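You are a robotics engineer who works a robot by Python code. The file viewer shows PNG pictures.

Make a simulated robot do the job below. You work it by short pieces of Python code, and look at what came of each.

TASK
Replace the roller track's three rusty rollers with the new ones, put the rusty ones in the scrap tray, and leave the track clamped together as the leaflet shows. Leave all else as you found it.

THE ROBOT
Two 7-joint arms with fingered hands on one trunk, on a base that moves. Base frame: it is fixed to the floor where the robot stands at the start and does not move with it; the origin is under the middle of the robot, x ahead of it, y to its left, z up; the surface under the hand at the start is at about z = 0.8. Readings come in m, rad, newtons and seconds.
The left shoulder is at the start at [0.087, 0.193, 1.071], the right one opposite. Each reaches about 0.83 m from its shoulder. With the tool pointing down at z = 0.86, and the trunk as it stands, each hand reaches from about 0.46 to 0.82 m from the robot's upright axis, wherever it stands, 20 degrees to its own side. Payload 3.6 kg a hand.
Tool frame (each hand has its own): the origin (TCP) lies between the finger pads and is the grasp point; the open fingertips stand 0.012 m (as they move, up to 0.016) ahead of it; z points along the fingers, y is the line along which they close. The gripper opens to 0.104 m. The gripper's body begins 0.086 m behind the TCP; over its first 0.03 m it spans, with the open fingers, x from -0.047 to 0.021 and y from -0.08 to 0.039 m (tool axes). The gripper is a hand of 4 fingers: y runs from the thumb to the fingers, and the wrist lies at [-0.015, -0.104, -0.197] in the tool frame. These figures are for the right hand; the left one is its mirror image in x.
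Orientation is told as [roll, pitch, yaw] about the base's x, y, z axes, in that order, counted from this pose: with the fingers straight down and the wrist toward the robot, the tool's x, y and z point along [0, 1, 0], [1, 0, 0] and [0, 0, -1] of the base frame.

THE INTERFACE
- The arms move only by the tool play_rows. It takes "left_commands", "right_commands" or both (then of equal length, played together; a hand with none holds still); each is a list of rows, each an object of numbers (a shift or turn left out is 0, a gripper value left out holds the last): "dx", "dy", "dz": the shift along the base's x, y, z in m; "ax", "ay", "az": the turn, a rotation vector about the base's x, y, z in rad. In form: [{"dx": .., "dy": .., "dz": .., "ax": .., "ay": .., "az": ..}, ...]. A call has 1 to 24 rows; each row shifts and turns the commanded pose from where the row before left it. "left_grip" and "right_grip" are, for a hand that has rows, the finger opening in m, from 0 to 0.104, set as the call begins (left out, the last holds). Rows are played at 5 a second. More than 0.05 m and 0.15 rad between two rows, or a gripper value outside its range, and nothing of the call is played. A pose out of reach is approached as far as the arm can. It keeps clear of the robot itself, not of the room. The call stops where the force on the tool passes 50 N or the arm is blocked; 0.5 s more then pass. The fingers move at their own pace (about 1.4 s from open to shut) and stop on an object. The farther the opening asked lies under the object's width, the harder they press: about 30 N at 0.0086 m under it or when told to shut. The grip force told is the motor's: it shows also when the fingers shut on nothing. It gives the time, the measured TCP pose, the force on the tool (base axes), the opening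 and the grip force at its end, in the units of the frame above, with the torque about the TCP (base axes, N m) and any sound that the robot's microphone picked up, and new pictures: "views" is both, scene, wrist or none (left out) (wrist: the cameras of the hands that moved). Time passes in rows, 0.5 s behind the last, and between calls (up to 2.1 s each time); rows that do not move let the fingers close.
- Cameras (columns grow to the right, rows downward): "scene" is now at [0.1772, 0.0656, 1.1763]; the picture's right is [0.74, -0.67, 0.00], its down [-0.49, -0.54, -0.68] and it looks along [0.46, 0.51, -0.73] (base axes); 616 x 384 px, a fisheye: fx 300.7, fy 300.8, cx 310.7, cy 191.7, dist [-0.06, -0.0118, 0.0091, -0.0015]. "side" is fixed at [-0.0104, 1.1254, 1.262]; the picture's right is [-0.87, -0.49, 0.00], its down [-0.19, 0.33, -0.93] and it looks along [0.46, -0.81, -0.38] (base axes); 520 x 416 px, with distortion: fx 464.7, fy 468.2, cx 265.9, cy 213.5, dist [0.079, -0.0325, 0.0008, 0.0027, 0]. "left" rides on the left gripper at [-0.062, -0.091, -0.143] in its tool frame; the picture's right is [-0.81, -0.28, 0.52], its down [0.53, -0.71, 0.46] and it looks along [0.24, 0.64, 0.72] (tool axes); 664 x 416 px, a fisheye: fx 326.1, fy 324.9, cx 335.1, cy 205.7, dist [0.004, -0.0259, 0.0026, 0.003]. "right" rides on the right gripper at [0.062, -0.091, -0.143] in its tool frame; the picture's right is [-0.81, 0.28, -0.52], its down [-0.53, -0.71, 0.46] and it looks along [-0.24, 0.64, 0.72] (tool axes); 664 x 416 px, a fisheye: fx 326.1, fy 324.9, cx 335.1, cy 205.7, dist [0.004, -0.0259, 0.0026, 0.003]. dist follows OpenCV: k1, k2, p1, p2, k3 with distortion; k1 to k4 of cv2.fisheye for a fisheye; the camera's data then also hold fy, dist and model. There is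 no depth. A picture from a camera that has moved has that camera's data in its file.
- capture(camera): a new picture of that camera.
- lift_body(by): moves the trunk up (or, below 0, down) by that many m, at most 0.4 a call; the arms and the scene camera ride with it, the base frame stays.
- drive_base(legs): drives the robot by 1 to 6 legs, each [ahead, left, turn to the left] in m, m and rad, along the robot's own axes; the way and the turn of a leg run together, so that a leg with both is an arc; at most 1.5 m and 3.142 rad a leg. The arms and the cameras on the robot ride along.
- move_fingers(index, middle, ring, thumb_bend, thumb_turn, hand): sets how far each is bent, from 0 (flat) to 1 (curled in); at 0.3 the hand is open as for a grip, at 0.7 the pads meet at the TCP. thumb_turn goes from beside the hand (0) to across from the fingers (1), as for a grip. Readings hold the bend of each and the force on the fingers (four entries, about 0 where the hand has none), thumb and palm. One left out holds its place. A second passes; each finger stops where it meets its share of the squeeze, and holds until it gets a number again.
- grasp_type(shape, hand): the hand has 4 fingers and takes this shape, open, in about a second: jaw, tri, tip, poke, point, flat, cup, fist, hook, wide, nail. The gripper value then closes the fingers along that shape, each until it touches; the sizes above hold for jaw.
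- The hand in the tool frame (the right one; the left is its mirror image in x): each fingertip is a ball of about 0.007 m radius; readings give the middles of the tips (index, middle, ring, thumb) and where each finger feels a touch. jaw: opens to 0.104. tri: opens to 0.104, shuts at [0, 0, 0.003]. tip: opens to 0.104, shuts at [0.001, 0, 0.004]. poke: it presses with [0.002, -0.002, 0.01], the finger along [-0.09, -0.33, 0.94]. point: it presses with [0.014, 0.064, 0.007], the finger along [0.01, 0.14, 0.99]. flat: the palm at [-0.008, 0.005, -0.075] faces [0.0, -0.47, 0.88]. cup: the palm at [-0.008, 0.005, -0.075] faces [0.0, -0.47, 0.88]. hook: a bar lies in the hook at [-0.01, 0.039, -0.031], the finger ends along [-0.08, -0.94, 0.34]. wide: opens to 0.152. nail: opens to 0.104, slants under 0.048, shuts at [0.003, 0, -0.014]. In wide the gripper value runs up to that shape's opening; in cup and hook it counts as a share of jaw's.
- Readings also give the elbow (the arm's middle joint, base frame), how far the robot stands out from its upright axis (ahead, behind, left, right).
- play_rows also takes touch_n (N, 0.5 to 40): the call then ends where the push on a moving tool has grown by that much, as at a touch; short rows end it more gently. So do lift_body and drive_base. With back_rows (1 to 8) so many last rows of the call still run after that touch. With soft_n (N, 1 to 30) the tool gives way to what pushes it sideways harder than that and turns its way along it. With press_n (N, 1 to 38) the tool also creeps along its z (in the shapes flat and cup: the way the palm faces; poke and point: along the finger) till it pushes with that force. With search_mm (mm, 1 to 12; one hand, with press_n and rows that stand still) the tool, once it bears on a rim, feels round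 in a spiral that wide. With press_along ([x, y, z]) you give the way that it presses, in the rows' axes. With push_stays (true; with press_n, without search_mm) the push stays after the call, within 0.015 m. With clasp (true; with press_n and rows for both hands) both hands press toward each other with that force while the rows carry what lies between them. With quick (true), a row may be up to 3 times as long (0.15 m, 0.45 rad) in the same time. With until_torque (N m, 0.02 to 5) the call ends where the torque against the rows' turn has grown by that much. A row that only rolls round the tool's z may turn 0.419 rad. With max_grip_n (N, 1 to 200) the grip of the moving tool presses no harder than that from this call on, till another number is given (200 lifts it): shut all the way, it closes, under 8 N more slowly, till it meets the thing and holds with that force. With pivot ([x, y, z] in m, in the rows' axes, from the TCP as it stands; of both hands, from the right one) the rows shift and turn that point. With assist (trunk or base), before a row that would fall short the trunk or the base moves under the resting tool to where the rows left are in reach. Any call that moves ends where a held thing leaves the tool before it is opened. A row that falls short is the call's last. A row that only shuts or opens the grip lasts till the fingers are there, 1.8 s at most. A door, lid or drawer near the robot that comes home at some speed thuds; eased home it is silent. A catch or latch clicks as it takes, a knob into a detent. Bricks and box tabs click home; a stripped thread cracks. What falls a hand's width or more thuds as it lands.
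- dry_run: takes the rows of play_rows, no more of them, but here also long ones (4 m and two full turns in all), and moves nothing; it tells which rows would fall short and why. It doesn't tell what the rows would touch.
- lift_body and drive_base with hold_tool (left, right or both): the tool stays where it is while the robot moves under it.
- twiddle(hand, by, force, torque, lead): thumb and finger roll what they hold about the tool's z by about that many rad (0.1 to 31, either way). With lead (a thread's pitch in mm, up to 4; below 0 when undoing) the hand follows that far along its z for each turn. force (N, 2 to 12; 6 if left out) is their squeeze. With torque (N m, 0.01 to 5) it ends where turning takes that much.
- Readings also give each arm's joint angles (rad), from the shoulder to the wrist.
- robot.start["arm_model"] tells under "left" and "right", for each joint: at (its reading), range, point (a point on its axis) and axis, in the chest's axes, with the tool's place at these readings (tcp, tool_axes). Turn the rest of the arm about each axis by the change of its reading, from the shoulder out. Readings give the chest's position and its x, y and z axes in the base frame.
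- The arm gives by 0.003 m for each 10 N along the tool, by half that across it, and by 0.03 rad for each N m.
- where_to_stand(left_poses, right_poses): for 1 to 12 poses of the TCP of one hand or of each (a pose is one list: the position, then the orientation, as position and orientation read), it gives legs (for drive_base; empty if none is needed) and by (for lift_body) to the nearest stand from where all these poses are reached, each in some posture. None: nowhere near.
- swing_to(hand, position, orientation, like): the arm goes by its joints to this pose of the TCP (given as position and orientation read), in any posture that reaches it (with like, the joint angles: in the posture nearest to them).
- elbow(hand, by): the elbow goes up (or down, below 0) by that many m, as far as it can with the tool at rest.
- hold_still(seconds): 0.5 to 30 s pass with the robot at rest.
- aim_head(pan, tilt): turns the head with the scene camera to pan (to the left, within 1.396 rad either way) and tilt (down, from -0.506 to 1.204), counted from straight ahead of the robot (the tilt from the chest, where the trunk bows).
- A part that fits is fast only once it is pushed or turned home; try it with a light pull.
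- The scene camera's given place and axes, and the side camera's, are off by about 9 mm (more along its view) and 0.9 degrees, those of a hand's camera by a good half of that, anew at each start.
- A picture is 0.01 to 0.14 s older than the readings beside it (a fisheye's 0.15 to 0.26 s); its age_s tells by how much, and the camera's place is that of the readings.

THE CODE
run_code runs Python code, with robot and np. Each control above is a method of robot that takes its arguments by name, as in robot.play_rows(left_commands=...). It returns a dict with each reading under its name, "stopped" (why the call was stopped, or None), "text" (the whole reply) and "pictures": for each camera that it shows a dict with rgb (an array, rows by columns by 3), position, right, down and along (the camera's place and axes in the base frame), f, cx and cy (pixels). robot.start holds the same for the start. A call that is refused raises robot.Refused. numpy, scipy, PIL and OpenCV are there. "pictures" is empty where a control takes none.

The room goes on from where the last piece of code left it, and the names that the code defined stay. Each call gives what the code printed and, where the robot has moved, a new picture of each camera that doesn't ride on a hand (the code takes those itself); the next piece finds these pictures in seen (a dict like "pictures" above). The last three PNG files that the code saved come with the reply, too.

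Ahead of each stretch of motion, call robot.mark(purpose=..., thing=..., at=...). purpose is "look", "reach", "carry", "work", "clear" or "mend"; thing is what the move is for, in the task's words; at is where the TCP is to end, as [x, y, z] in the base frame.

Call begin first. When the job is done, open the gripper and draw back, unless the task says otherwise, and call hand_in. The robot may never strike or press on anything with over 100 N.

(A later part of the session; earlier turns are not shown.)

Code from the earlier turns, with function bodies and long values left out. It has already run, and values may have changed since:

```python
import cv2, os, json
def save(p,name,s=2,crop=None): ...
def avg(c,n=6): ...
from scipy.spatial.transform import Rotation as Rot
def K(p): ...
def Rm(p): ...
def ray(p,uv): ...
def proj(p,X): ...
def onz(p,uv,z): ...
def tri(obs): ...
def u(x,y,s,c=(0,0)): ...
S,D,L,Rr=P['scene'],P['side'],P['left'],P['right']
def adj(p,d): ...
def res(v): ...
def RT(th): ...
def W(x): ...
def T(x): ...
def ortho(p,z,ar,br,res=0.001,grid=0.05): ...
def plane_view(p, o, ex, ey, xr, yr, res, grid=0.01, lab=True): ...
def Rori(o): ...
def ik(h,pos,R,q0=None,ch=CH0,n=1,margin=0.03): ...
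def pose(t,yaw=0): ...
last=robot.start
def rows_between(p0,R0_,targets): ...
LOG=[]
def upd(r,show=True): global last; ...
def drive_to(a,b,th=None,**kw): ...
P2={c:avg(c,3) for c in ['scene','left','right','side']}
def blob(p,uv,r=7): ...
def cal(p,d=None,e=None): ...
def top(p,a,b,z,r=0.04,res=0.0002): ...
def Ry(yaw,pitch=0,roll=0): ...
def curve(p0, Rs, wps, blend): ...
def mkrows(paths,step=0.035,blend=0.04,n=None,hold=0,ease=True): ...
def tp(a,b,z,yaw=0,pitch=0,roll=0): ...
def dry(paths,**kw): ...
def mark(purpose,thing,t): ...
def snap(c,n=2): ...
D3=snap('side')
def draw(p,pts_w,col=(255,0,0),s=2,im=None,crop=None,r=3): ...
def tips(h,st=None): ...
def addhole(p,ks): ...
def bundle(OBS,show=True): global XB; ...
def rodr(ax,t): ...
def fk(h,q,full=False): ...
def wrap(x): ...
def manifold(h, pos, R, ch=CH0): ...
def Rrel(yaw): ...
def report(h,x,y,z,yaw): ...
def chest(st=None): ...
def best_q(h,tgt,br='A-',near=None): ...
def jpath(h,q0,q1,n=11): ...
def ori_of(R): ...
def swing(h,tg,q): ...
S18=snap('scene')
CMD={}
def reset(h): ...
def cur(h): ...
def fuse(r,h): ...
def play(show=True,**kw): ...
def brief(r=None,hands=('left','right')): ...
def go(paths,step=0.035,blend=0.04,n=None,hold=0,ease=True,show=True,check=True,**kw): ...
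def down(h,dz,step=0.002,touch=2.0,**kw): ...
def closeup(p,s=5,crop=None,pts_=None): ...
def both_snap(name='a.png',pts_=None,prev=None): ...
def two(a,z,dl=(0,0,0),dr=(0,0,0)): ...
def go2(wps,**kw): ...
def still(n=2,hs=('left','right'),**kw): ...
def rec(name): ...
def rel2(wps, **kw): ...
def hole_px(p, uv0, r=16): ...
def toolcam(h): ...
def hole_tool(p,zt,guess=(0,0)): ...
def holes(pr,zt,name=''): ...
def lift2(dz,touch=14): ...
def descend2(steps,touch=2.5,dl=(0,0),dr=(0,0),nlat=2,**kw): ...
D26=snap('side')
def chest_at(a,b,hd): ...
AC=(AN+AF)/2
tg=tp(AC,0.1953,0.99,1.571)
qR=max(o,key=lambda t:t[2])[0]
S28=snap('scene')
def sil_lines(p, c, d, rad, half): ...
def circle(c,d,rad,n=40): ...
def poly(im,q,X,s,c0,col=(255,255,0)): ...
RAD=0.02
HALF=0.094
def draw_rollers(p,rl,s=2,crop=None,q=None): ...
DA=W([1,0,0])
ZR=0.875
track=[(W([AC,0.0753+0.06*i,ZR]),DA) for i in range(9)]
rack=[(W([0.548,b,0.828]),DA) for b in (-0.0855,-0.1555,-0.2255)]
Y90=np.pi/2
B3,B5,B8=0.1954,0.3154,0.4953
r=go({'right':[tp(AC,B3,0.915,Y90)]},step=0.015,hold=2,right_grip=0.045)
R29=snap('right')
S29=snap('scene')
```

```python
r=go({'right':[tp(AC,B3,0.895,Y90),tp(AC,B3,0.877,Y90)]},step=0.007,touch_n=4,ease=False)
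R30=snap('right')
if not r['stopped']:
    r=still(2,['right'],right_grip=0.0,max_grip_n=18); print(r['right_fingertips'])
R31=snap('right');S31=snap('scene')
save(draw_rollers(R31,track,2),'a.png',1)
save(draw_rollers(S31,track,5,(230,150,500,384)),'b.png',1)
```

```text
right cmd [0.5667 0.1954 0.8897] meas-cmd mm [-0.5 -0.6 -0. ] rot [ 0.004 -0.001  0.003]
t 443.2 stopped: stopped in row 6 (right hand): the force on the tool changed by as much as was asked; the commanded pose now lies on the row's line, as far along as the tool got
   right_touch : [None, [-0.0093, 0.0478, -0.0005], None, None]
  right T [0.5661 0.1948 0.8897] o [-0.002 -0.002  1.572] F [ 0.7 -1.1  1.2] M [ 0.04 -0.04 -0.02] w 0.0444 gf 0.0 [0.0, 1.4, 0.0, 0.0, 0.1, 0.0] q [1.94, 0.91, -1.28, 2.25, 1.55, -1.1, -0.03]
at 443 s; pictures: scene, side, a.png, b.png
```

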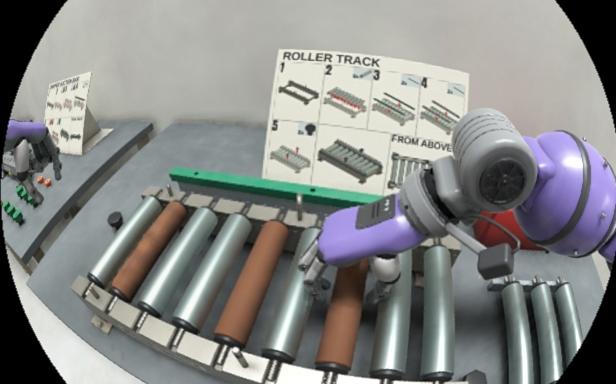

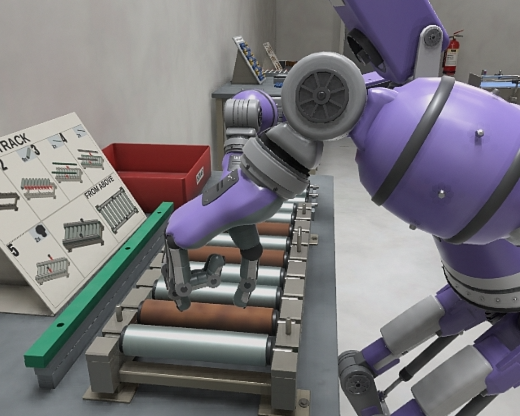

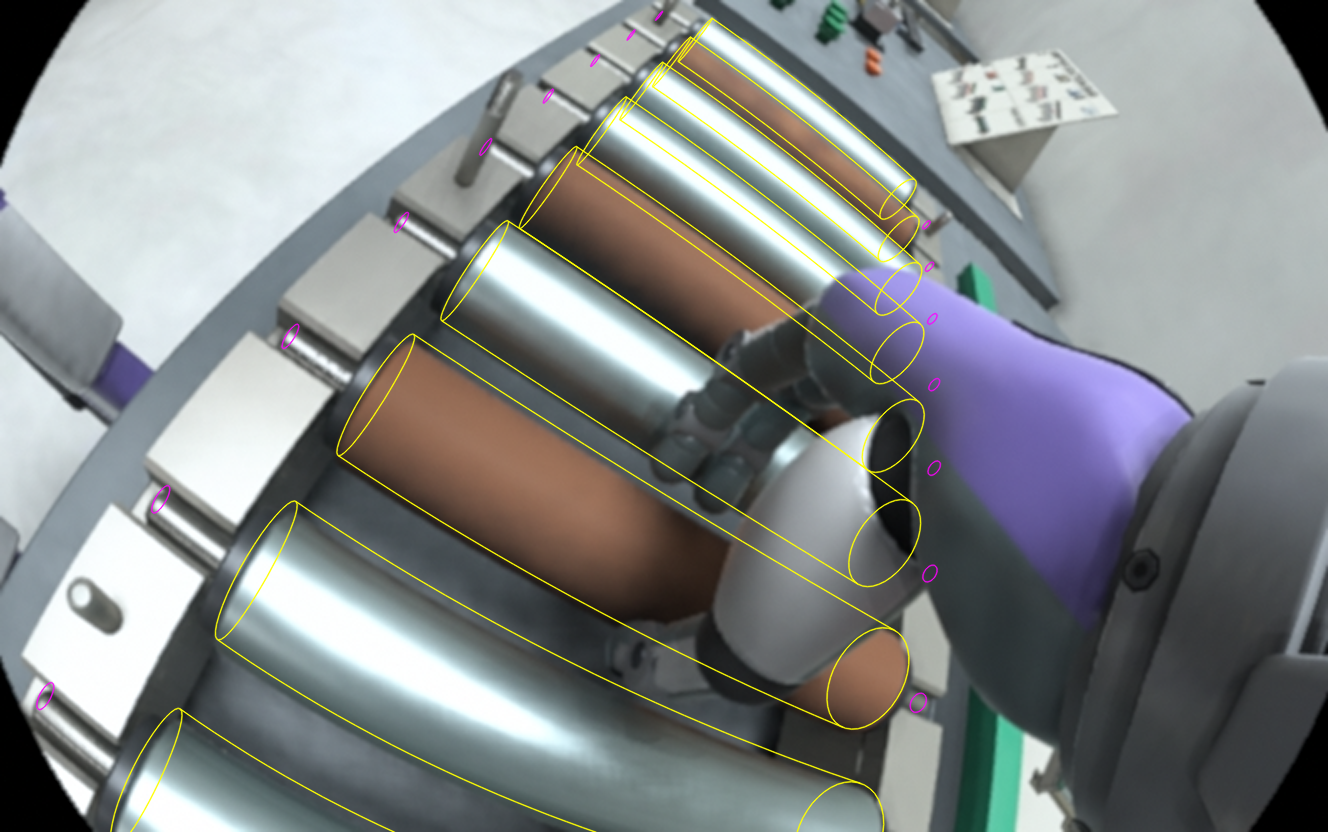

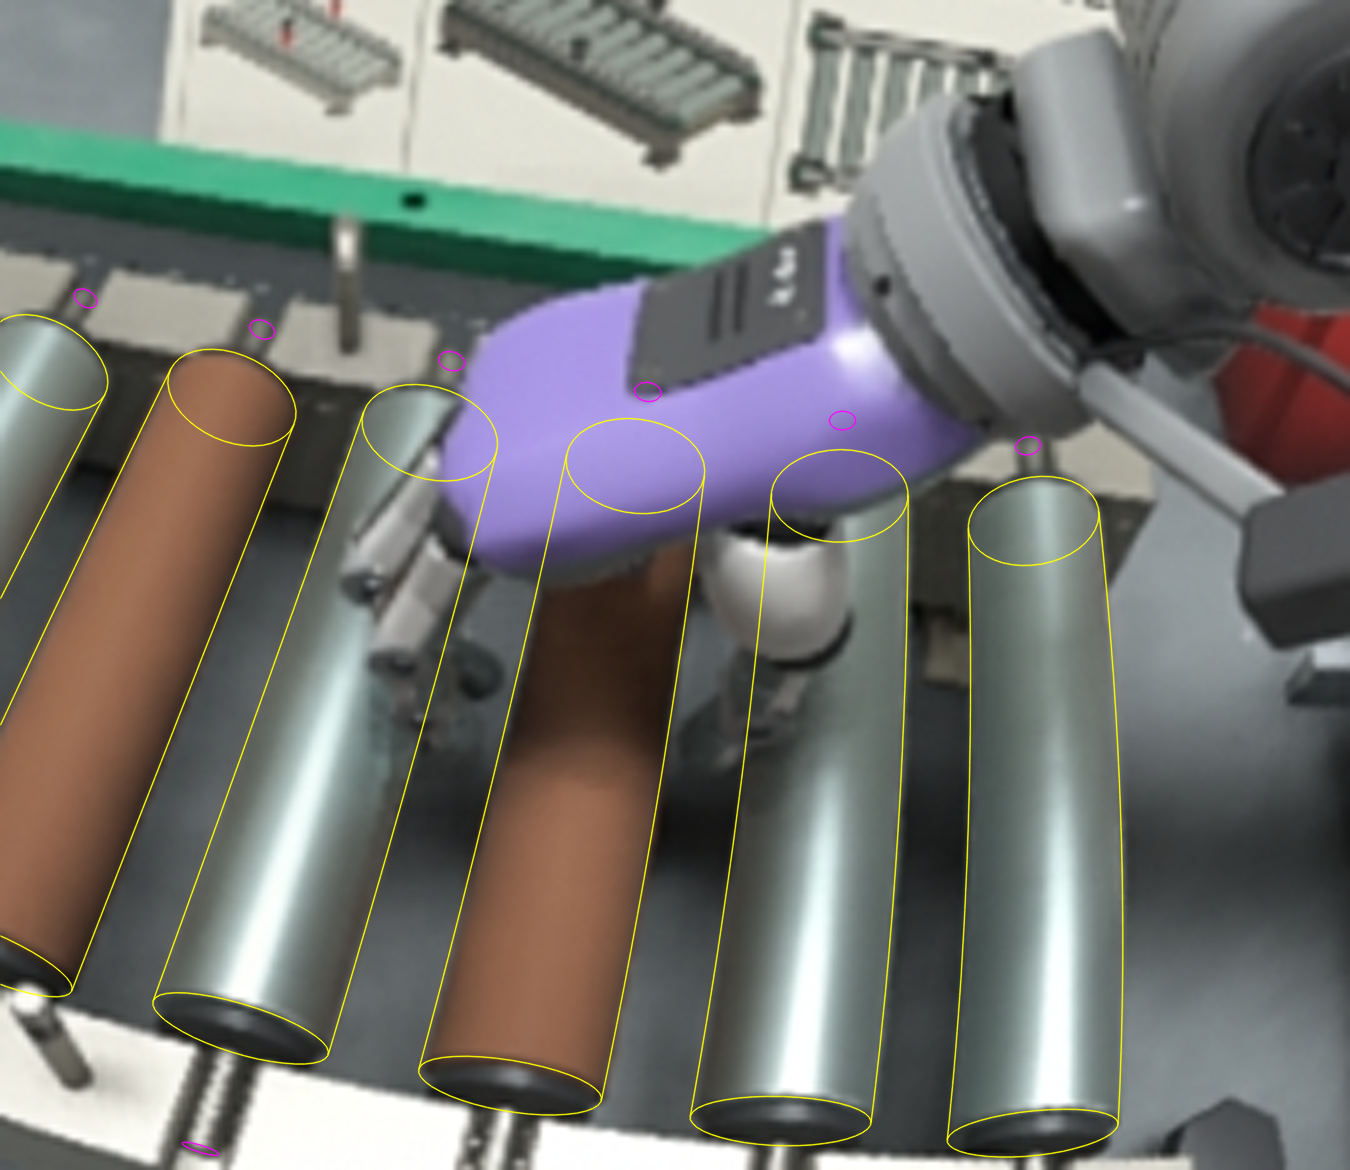

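```python
def tool_plane(p,h,x,yr=(-0.08,0.09),zr=(-0.11,0.02),res=0.0002,st=None):
    st=st or p['state']; R=Rori(st[h+'_orientation']); o=np.array(st[h+'_position'])+R[:,0]*x
    return plane_view(cal(p),T(o),T(R[:,1]),-T(R[:,2]),yr,(-zr[1],-zr[0]),res)
P2['side']['state']=LOG[1]
a=tool_plane(S29,'right',0.016); b=tool_plane(S29,'right',-0.003)
c=tool_plane(P2['side'],'left',0.035); d=tool_plane(D3,'right',0.007)
save(np.vstack([np.hstack([a,b]),np.hstack([c,d])]),'a.png',1)
D31=snap('side')
a=tool_plane(D31,'left',0.007); b=tool_plane(D26,'left',0.007)
save(np.hstack([a,b]),'b.png',1)
print(last['right_bend'])
```

```text
[0.53, 0.53, 0.95, 0.53, 1.0]
at 443 s; pictures: a.png, b.png
```

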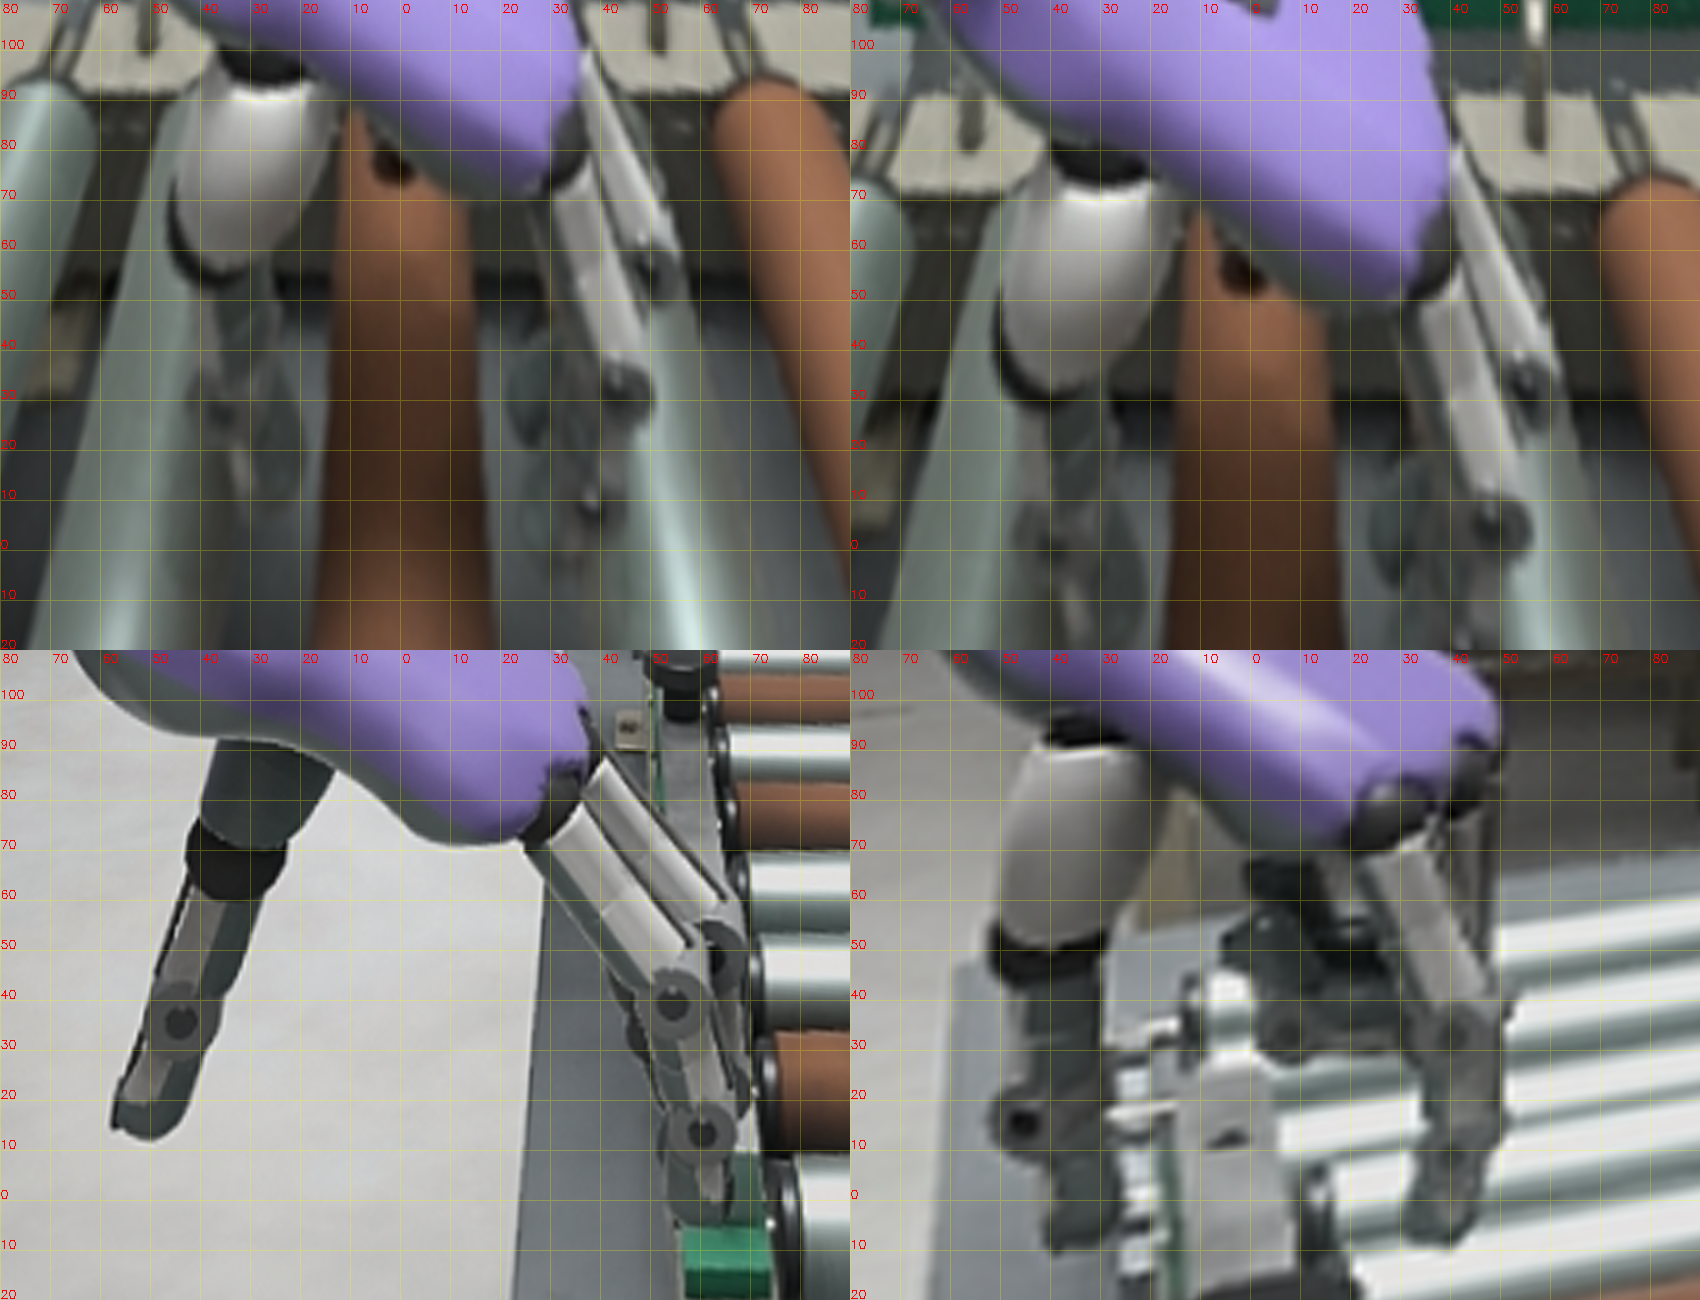

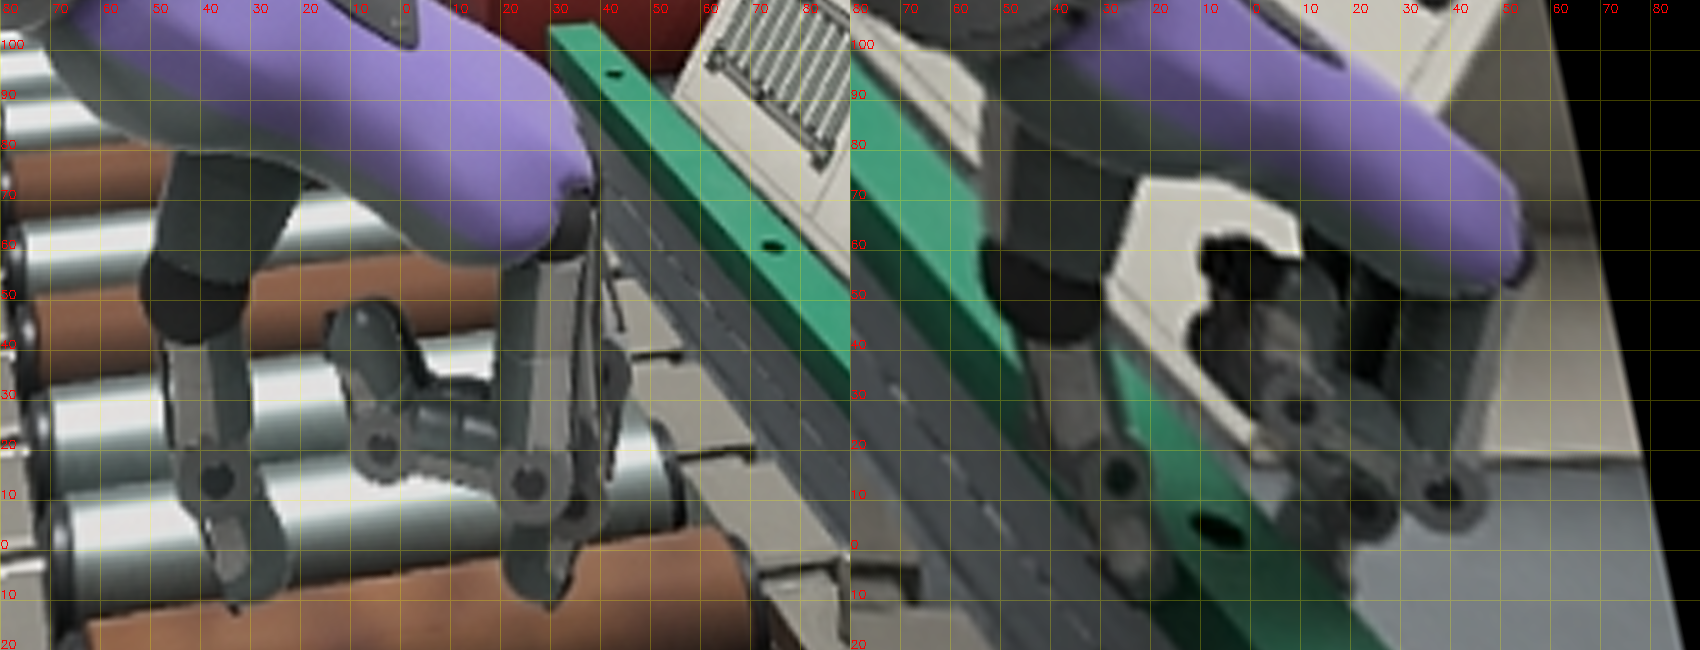

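```python
mark('mend','first rusty roller (pinch shape fits the gap)',[AC,B3,0.915])
r=go({'right':[tp(AC,B3,0.915,Y90)]},step=0.02,show=False)
r=upd(robot.grasp_type(shape='tip',hand='right'),False)
mark('reach','first rusty roller',[AC,B3,0.879])
r=go({'right':[tp(AC,B3,0.908,Y90)]},n=6,right_grip=0.044,show=False); print(r['right_fingertips'])
r=go({'right':[tp(AC,B3,0.8785,Y90)]},step=0.005,touch_n=4,ease=False)
R30=snap('right');S30=snap('scene')
save(draw_rollers(R30,track,2),'a.png',1)
save(draw_rollers(S30,track,5,(230,150,500,384)),'b.png',1)
```

```text
[[-0.0002, 0.0299, 0.0046], [-0.0101, -0.0044, -0.0475], [-0.0252, -0.0067, -0.0548], [-0.0002, -0.0299, 0.0027]]
  right cmd [0.5667 0.1954 0.8785] meas-cmd mm [ 0.4 -1.  -1.3] rot [ 0.005 -0.003  0.002]
t 449.5 stopped: None
   right_touch : [[0.0007, 0.0415, -0.0146], None, None, None]
  right T [0.5671 0.1944 0.8772] o [-0.003 -0.005  1.573] F [-0.8 -0.1 -0.5] M [ 0.01 -0.02  0.02] w 0.042 gf 0.2 [0.4, 0.0, 0.1, 0.1, 0.0, 0.0] q [1.9, 0.91, -1.28, 2.25, 1.52, -1.09, -0.04]
at 449 s; pictures: scene, side, a.png, b.png
```

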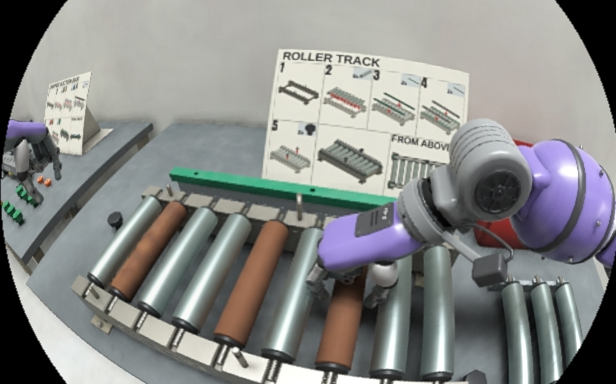

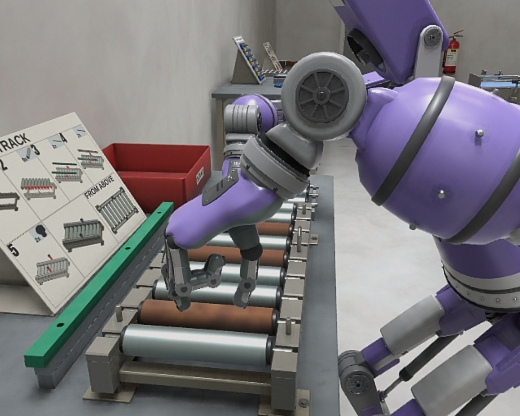

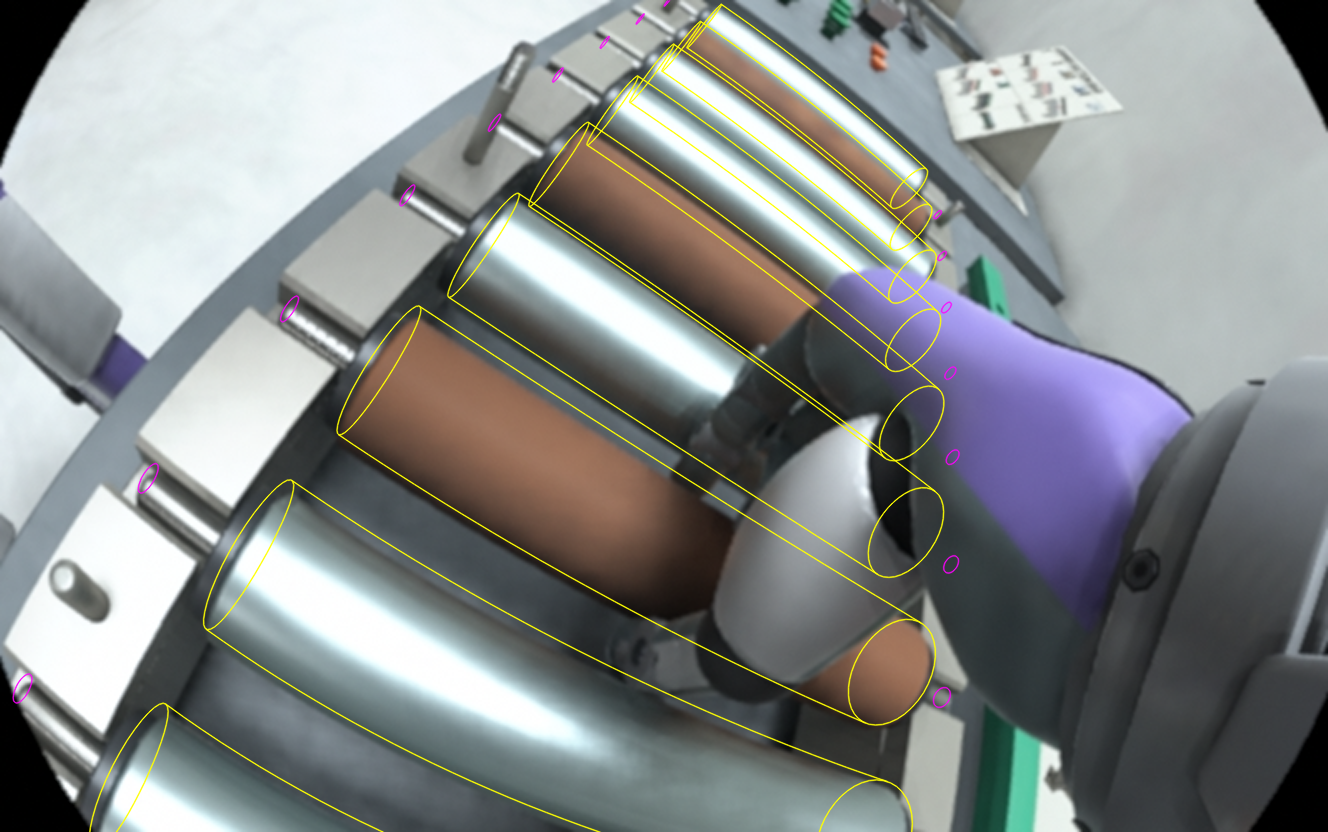

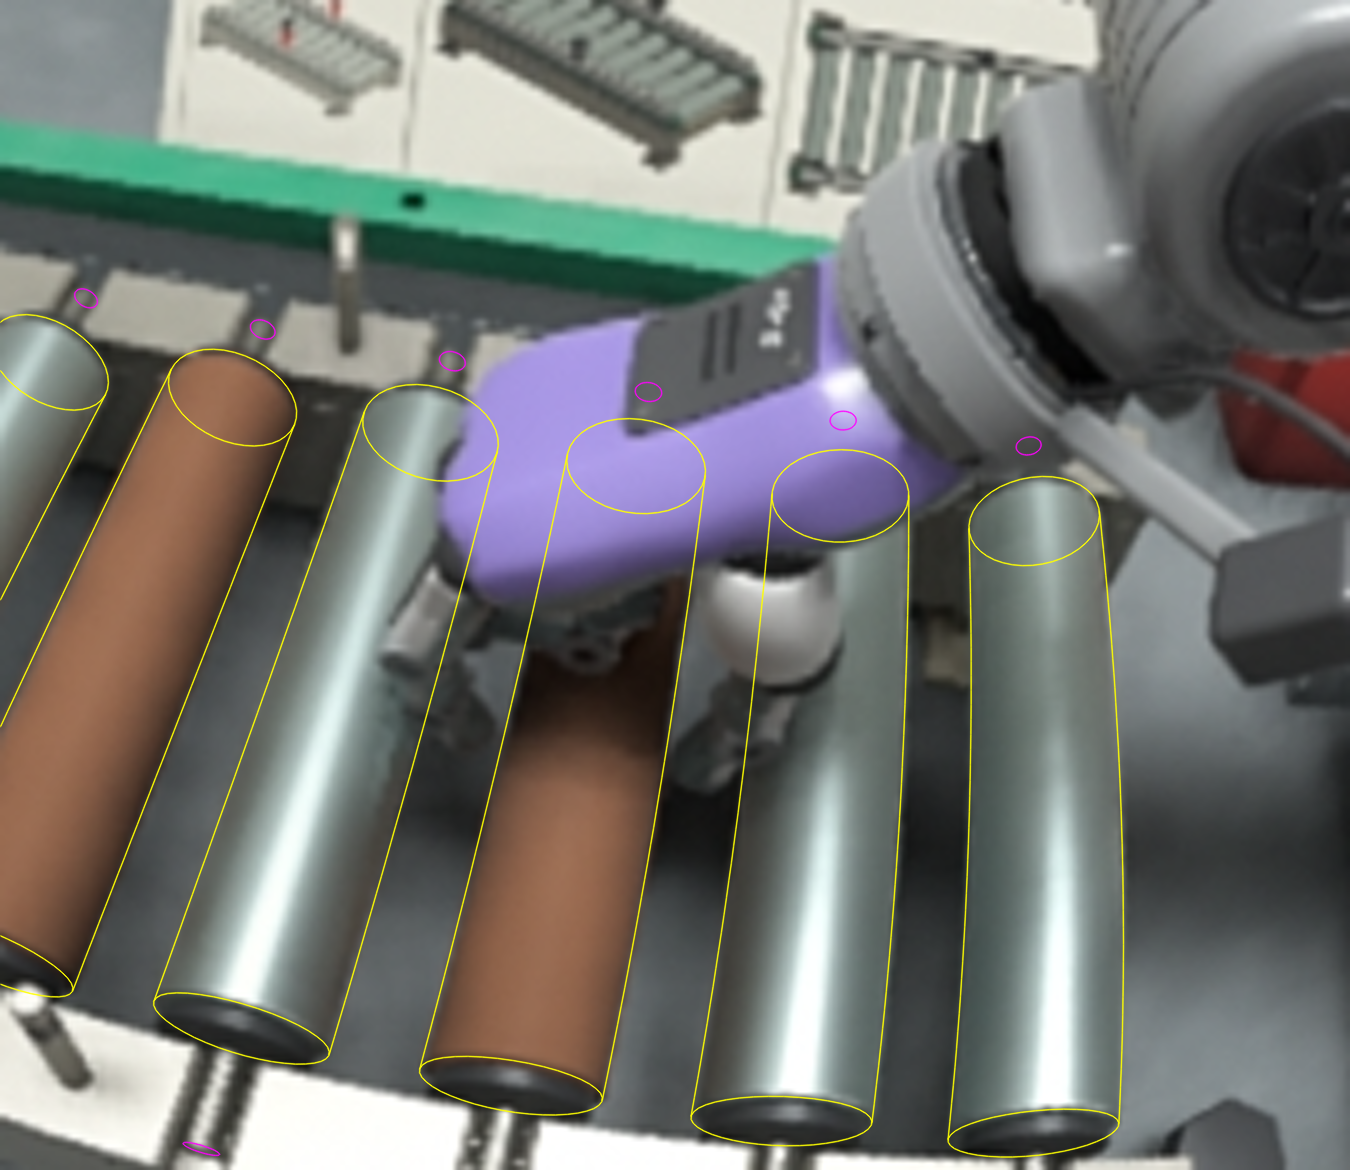

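```python
r=still(2,['right'],right_grip=0.0,max_grip_n=20); print(r['right_fingertips'])
R31=snap('right')
mark('carry','first rusty roller',[0.94,-0.195,0.83])
r=play(right_commands=[dict(dz=x) for x in [0.003]+[0.005]*7],touch_n=12); print(r['right_fingertips'])
R32=snap('right');S32=snap('scene')
def held(): 
    c=CMD['right']; return (c[0]+c[1]@np.array([0,0,0.0035]),c[1][:,0].copy())
save(draw_rollers(R32,[held()],2),'a.png',1)
save(draw_rollers(S32,[held()],5,(230,150,500,384)),'b.png',1)
```

```text
right cmd [0.5667 0.1954 0.8785] meas-cmd mm [ 0.9 -1.2 -1.5] rot [0.001 0.    0.001]
t 451.0 stopped: None
   right_touch : [[0.0024, 0.0199, 0.0045], None, None, [0.0004, -0.0194, 0.0027]]
  right T [0.5676 0.1942 0.877 ] o [ 0.    -0.001  1.571] F [ 0.5 -0.6  0.2] M [ 0.02 -0.04 -0.1 ] w 0.0336 gf 19.9 [17.8, 0.0, 0.0, 0.0, 19.0, 0.0] q [1.9, 0.91, -1.28, 2.25, 1.52, -1.09, -0.04]
[[0.0024, 0.0237, 0.0049], [-0.0091, -0.0038, -0.0541], [-0.0252, -0.0075, -0.0623], [0.0005, -0.024, 0.0034]]
  right cmd [0.5667 0.1954 0.9165] meas-cmd mm [ 0.7 -1.6 -0.4] rot [0.001 0.    0.003]
t 453.0 stopped: None
   right_touch : [[0.0026, 0.02, 0.0032], None, None, [0.0008, -0.0196, 0.002]]
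  right T [0.5675 0.1938 0.9161] o [ 0.    -0.001  1.573] F [ 0.6  0.2 -3. ] M [ 0.02 -0.03 -0.01] w 0.0334 gf 20.1 [17.7, 0.0, 0.0, 0.1, 18.0, 0.1] q [2.0, 0.9, -1.24, 2.24, 1.62, -1.14, -0.02]
[[0.0024, 0.0237, 0.0049], [-0.0091, -0.0035, -0.0581], [-0.0252, -0.0042, -0.0655], [-0.0002, -0.0238, 0.0032]]
at 453 s; pictures: scene, side, a.png, b.png
```

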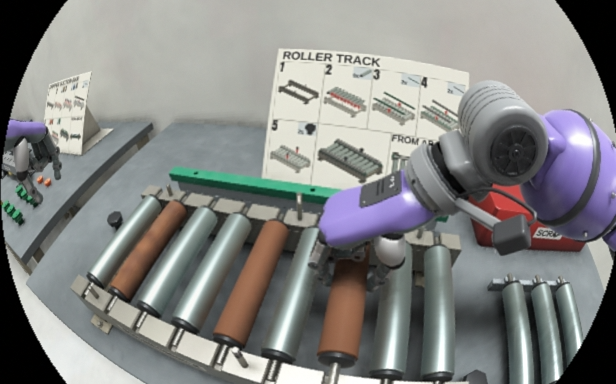

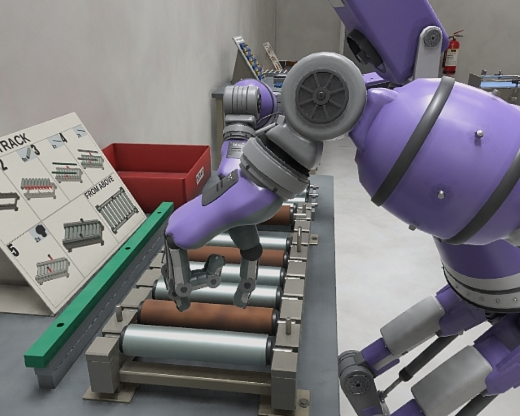

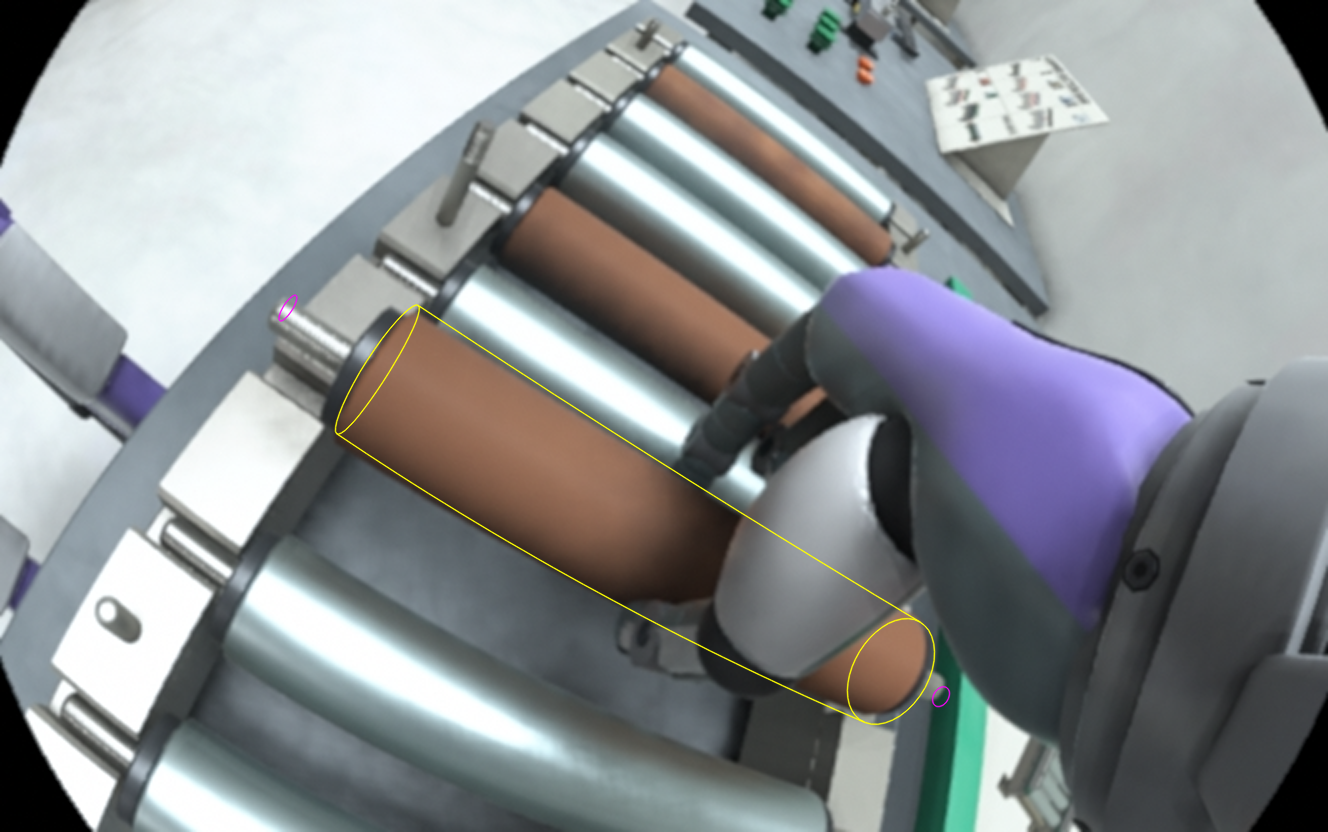

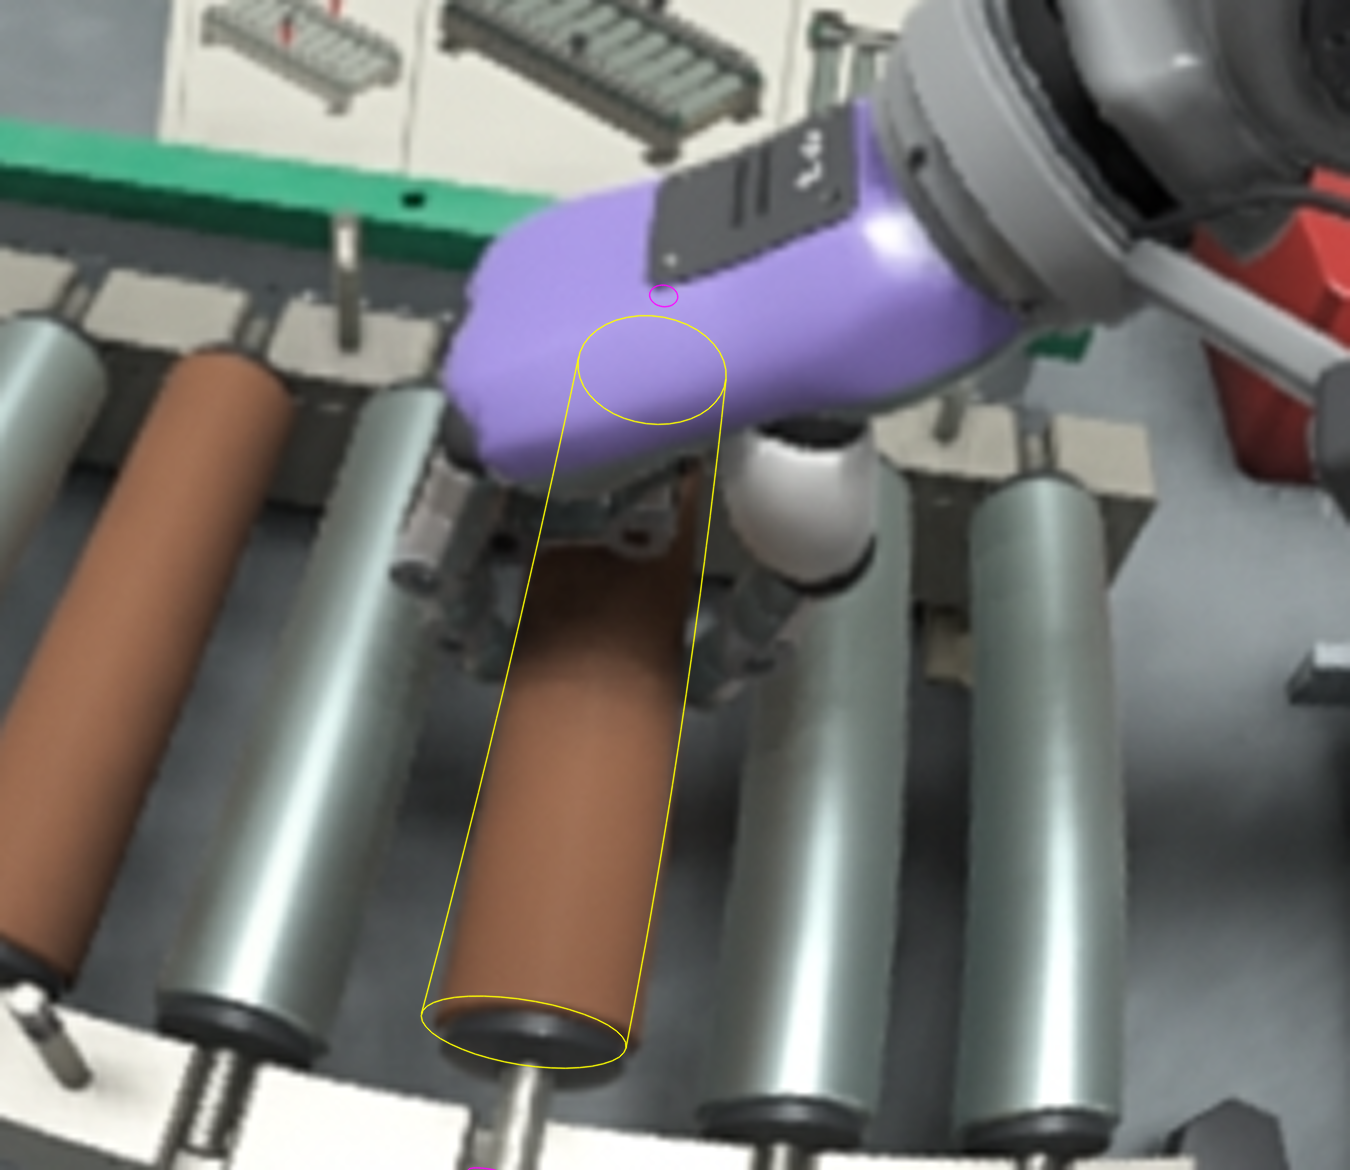

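```python
def tray_b(a): return -0.209+(a-0.767)*0.04
def to_tray(a,b0):
    tb=tray_b(a)
    return [tp(AC,b0,0.978,Y90),tp(0.60,0.0,0.978,1.25),tp(0.78,tb+0.01,0.97,0.3),tp(a,tb,0.95,0.045),tp(a,tb,0.845,0.045)]
for a in [0.935,0.945,0.955]:
    print(a); dry({'right':to_tray(a,B3)+[tp(a,tray_b(a),0.826,0.045)]},step=0.045,blend=0.05)
rows=mkrows({'right':to_tray(0.955,B3)},step=0.045,blend=0.05)['right_commands']
def sweep(rows):
    p,R=cur('right')
    for x in rows:
        p=p+[x.get(k,0) for k in('dx','dy','dz')]; R=Rot.from_rotvec([x.get(k,0) for k in('ax','ay','az')]).as_matrix()@R
        print(T(p).round(3),T(p+0.128*R[:,0]).round(3),T(p-0.128*R[:,0]).round(3),round(np.linalg.norm([x['dx'],x['dy'],x['dz']]),3),round(x['az'],3))
sweep(rows)
```

```text
0.935
DRY ['every row is in reach']
0.945
DRY ['every row is in reach']
0.955
DRY ['every row is in reach']
[0.567 0.195 0.925] [0.439 0.195 0.925] [0.695 0.195 0.925] 0.009 0.0
[0.567 0.194 0.946] [0.439 0.194 0.946] [0.695 0.193 0.946] 0.021 -0.003
[0.57  0.176 0.972] [0.442 0.18  0.972] [0.698 0.173 0.972] 0.031 -0.028
[0.577 0.137 0.978] [0.449 0.149 0.978] [0.704 0.125 0.978] 0.04 -0.064
[0.583 0.097 0.978] [0.457 0.118 0.978] [0.71  0.077 0.978] 0.041 -0.066
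[0.59  0.057 0.978] [0.466 0.086 0.978] [0.715 0.029 0.978] 0.041 -0.066
[0.599 0.019 0.978] [0.476 0.056 0.978] [ 0.721 -0.019  0.978] 0.039 -0.071
[ 0.613 -0.012  0.977] [0.495 0.036 0.977] [ 0.732 -0.061  0.977] 0.034 -0.091
[ 0.633 -0.035  0.977] [0.52  0.026 0.977] [ 0.746 -0.096  0.977] 0.03 -0.105
[ 0.653 -0.056  0.976] [0.547 0.016 0.976] [ 0.759 -0.129  0.976] 0.029 -0.106
[ 0.673 -0.078  0.975] [0.576 0.005 0.975] [ 0.77  -0.161  0.975] 0.029 -0.106
[ 0.693 -0.099  0.974] [ 0.605 -0.006  0.974] [ 0.781 -0.192  0.974] 0.029 -0.106
[ 0.713 -0.121  0.973] [ 0.636 -0.019  0.973] [ 0.791 -0.222  0.973] 0.029 -0.106
[ 0.734 -0.142  0.972] [ 0.667 -0.033  0.972] [ 0.8   -0.252  0.972] 0.029 -0.106
[ 0.754 -0.164  0.971] [ 0.699 -0.048  0.971] [ 0.808 -0.279  0.971] 0.029 -0.106
[ 0.778 -0.183  0.97 ] [ 0.735 -0.062  0.97 ] [ 0.82  -0.303  0.97 ] 0.031 -0.102
[ 0.813 -0.193  0.966] [ 0.781 -0.069  0.966] [ 0.845 -0.317  0.966] 0.037 -0.082
[ 0.854 -0.196  0.962] [ 0.829 -0.07   0.962] [ 0.878 -0.321  0.962] 0.041 -0.061
[ 0.895 -0.198  0.957] [ 0.878 -0.071  0.957] [ 0.912 -0.325  0.957] 0.042 -0.06
[ 0.935 -0.2    0.947] [ 0.925 -0.073  0.947] [ 0.944 -0.328  0.947] 0.041 -0.058
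[ 0.955 -0.201  0.909] [ 0.949 -0.074  0.909] [ 0.96  -0.329  0.909] 0.043 -0.029
[ 0.955 -0.201  0.875] [ 0.949 -0.074  0.875] [ 0.961 -0.329  0.875] 0.034 -0.001
[ 0.955 -0.201  0.854] [ 0.949 -0.074  0.854] [ 0.961 -0.329  0.854] 0.021 0.0
[ 0.955 -0.201  0.845] [ 0.949 -0.074  0.845] [ 0.961 -0.329  0.845] 0.009 0.0
at 453 s; pictures: scene, side
```

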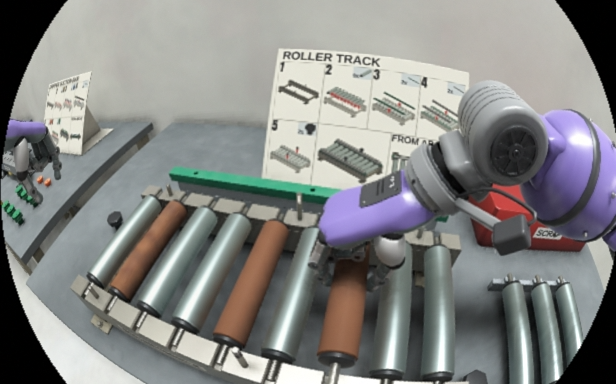

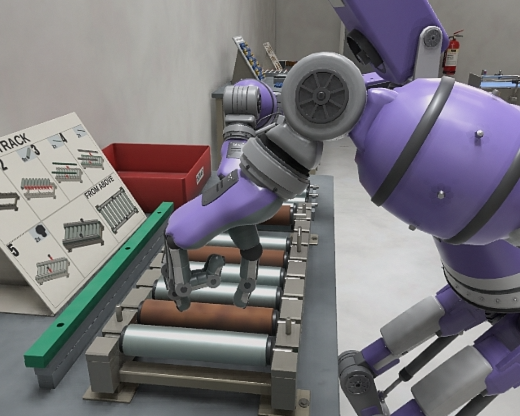

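```python
mark('carry','first rusty roller',[0.955,tray_b(0.955),0.826])
r=go({'right':to_tray(0.955,B3)},step=0.045,blend=0.05)
R33=snap('right')
r=down('right',0.027,0.003,2.5)
R34=snap('right');S34=snap('scene')
save(draw_rollers(R33,[],2),'a.png',1);save(draw_rollers(R34,[held()],2),'b.png',1)
```

```text
right cmd [ 0.955  -0.2015  0.845 ] meas-cmd mm [ 0.1 -1.4 -0.8] rot [0.003 0.    0.001]
t 458.2 stopped: None
   right_touch : [[0.0022, 0.02, 0.004], None, None, [0.0016, -0.0185, 0.0022]]
  right T [ 0.9551 -0.2028  0.8442] o [0.003 0.    0.046] F [ 0.4 -0.6 -3.5] M [ 0.   -0.02  0.  ] w 0.0335 gf 19.8 [17.5, 0.1, 0.0, 0.1, 17.8, 0.1] q [1.99, 0.75, -1.12, 0.41, 1.36, -0.96, -0.24]
  right cmd [ 0.955  -0.2015  0.8268] meas-cmd mm [-0.5 -0.5 -0. ] rot [0.002 0.    0.005]
t 460.2 stopped: stopped in row 8 (right hand): the force on the tool changed by as much as was asked; the commanded pose now lies on the row's line, as far along as the tool got
   right_touch : [[0.0021, 0.0192, 0.0042], None, None, [0.0009, -0.0186, 0.0018]]
  right T [ 0.9545 -0.2019  0.8268] o [0.002 0.    0.05 ] F [ 0.5  0.5 -1.4] M [-0.05  0.02  0.  ] w 0.0335 gf 20.0 [18.0, 0.1, 0.0, 0.0, 17.9, 0.0] q [1.97, 0.72, -1.1, 0.34, 1.38, -0.92, -0.29]
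at 460 s; pictures: scene, side, a.png, b.png
```

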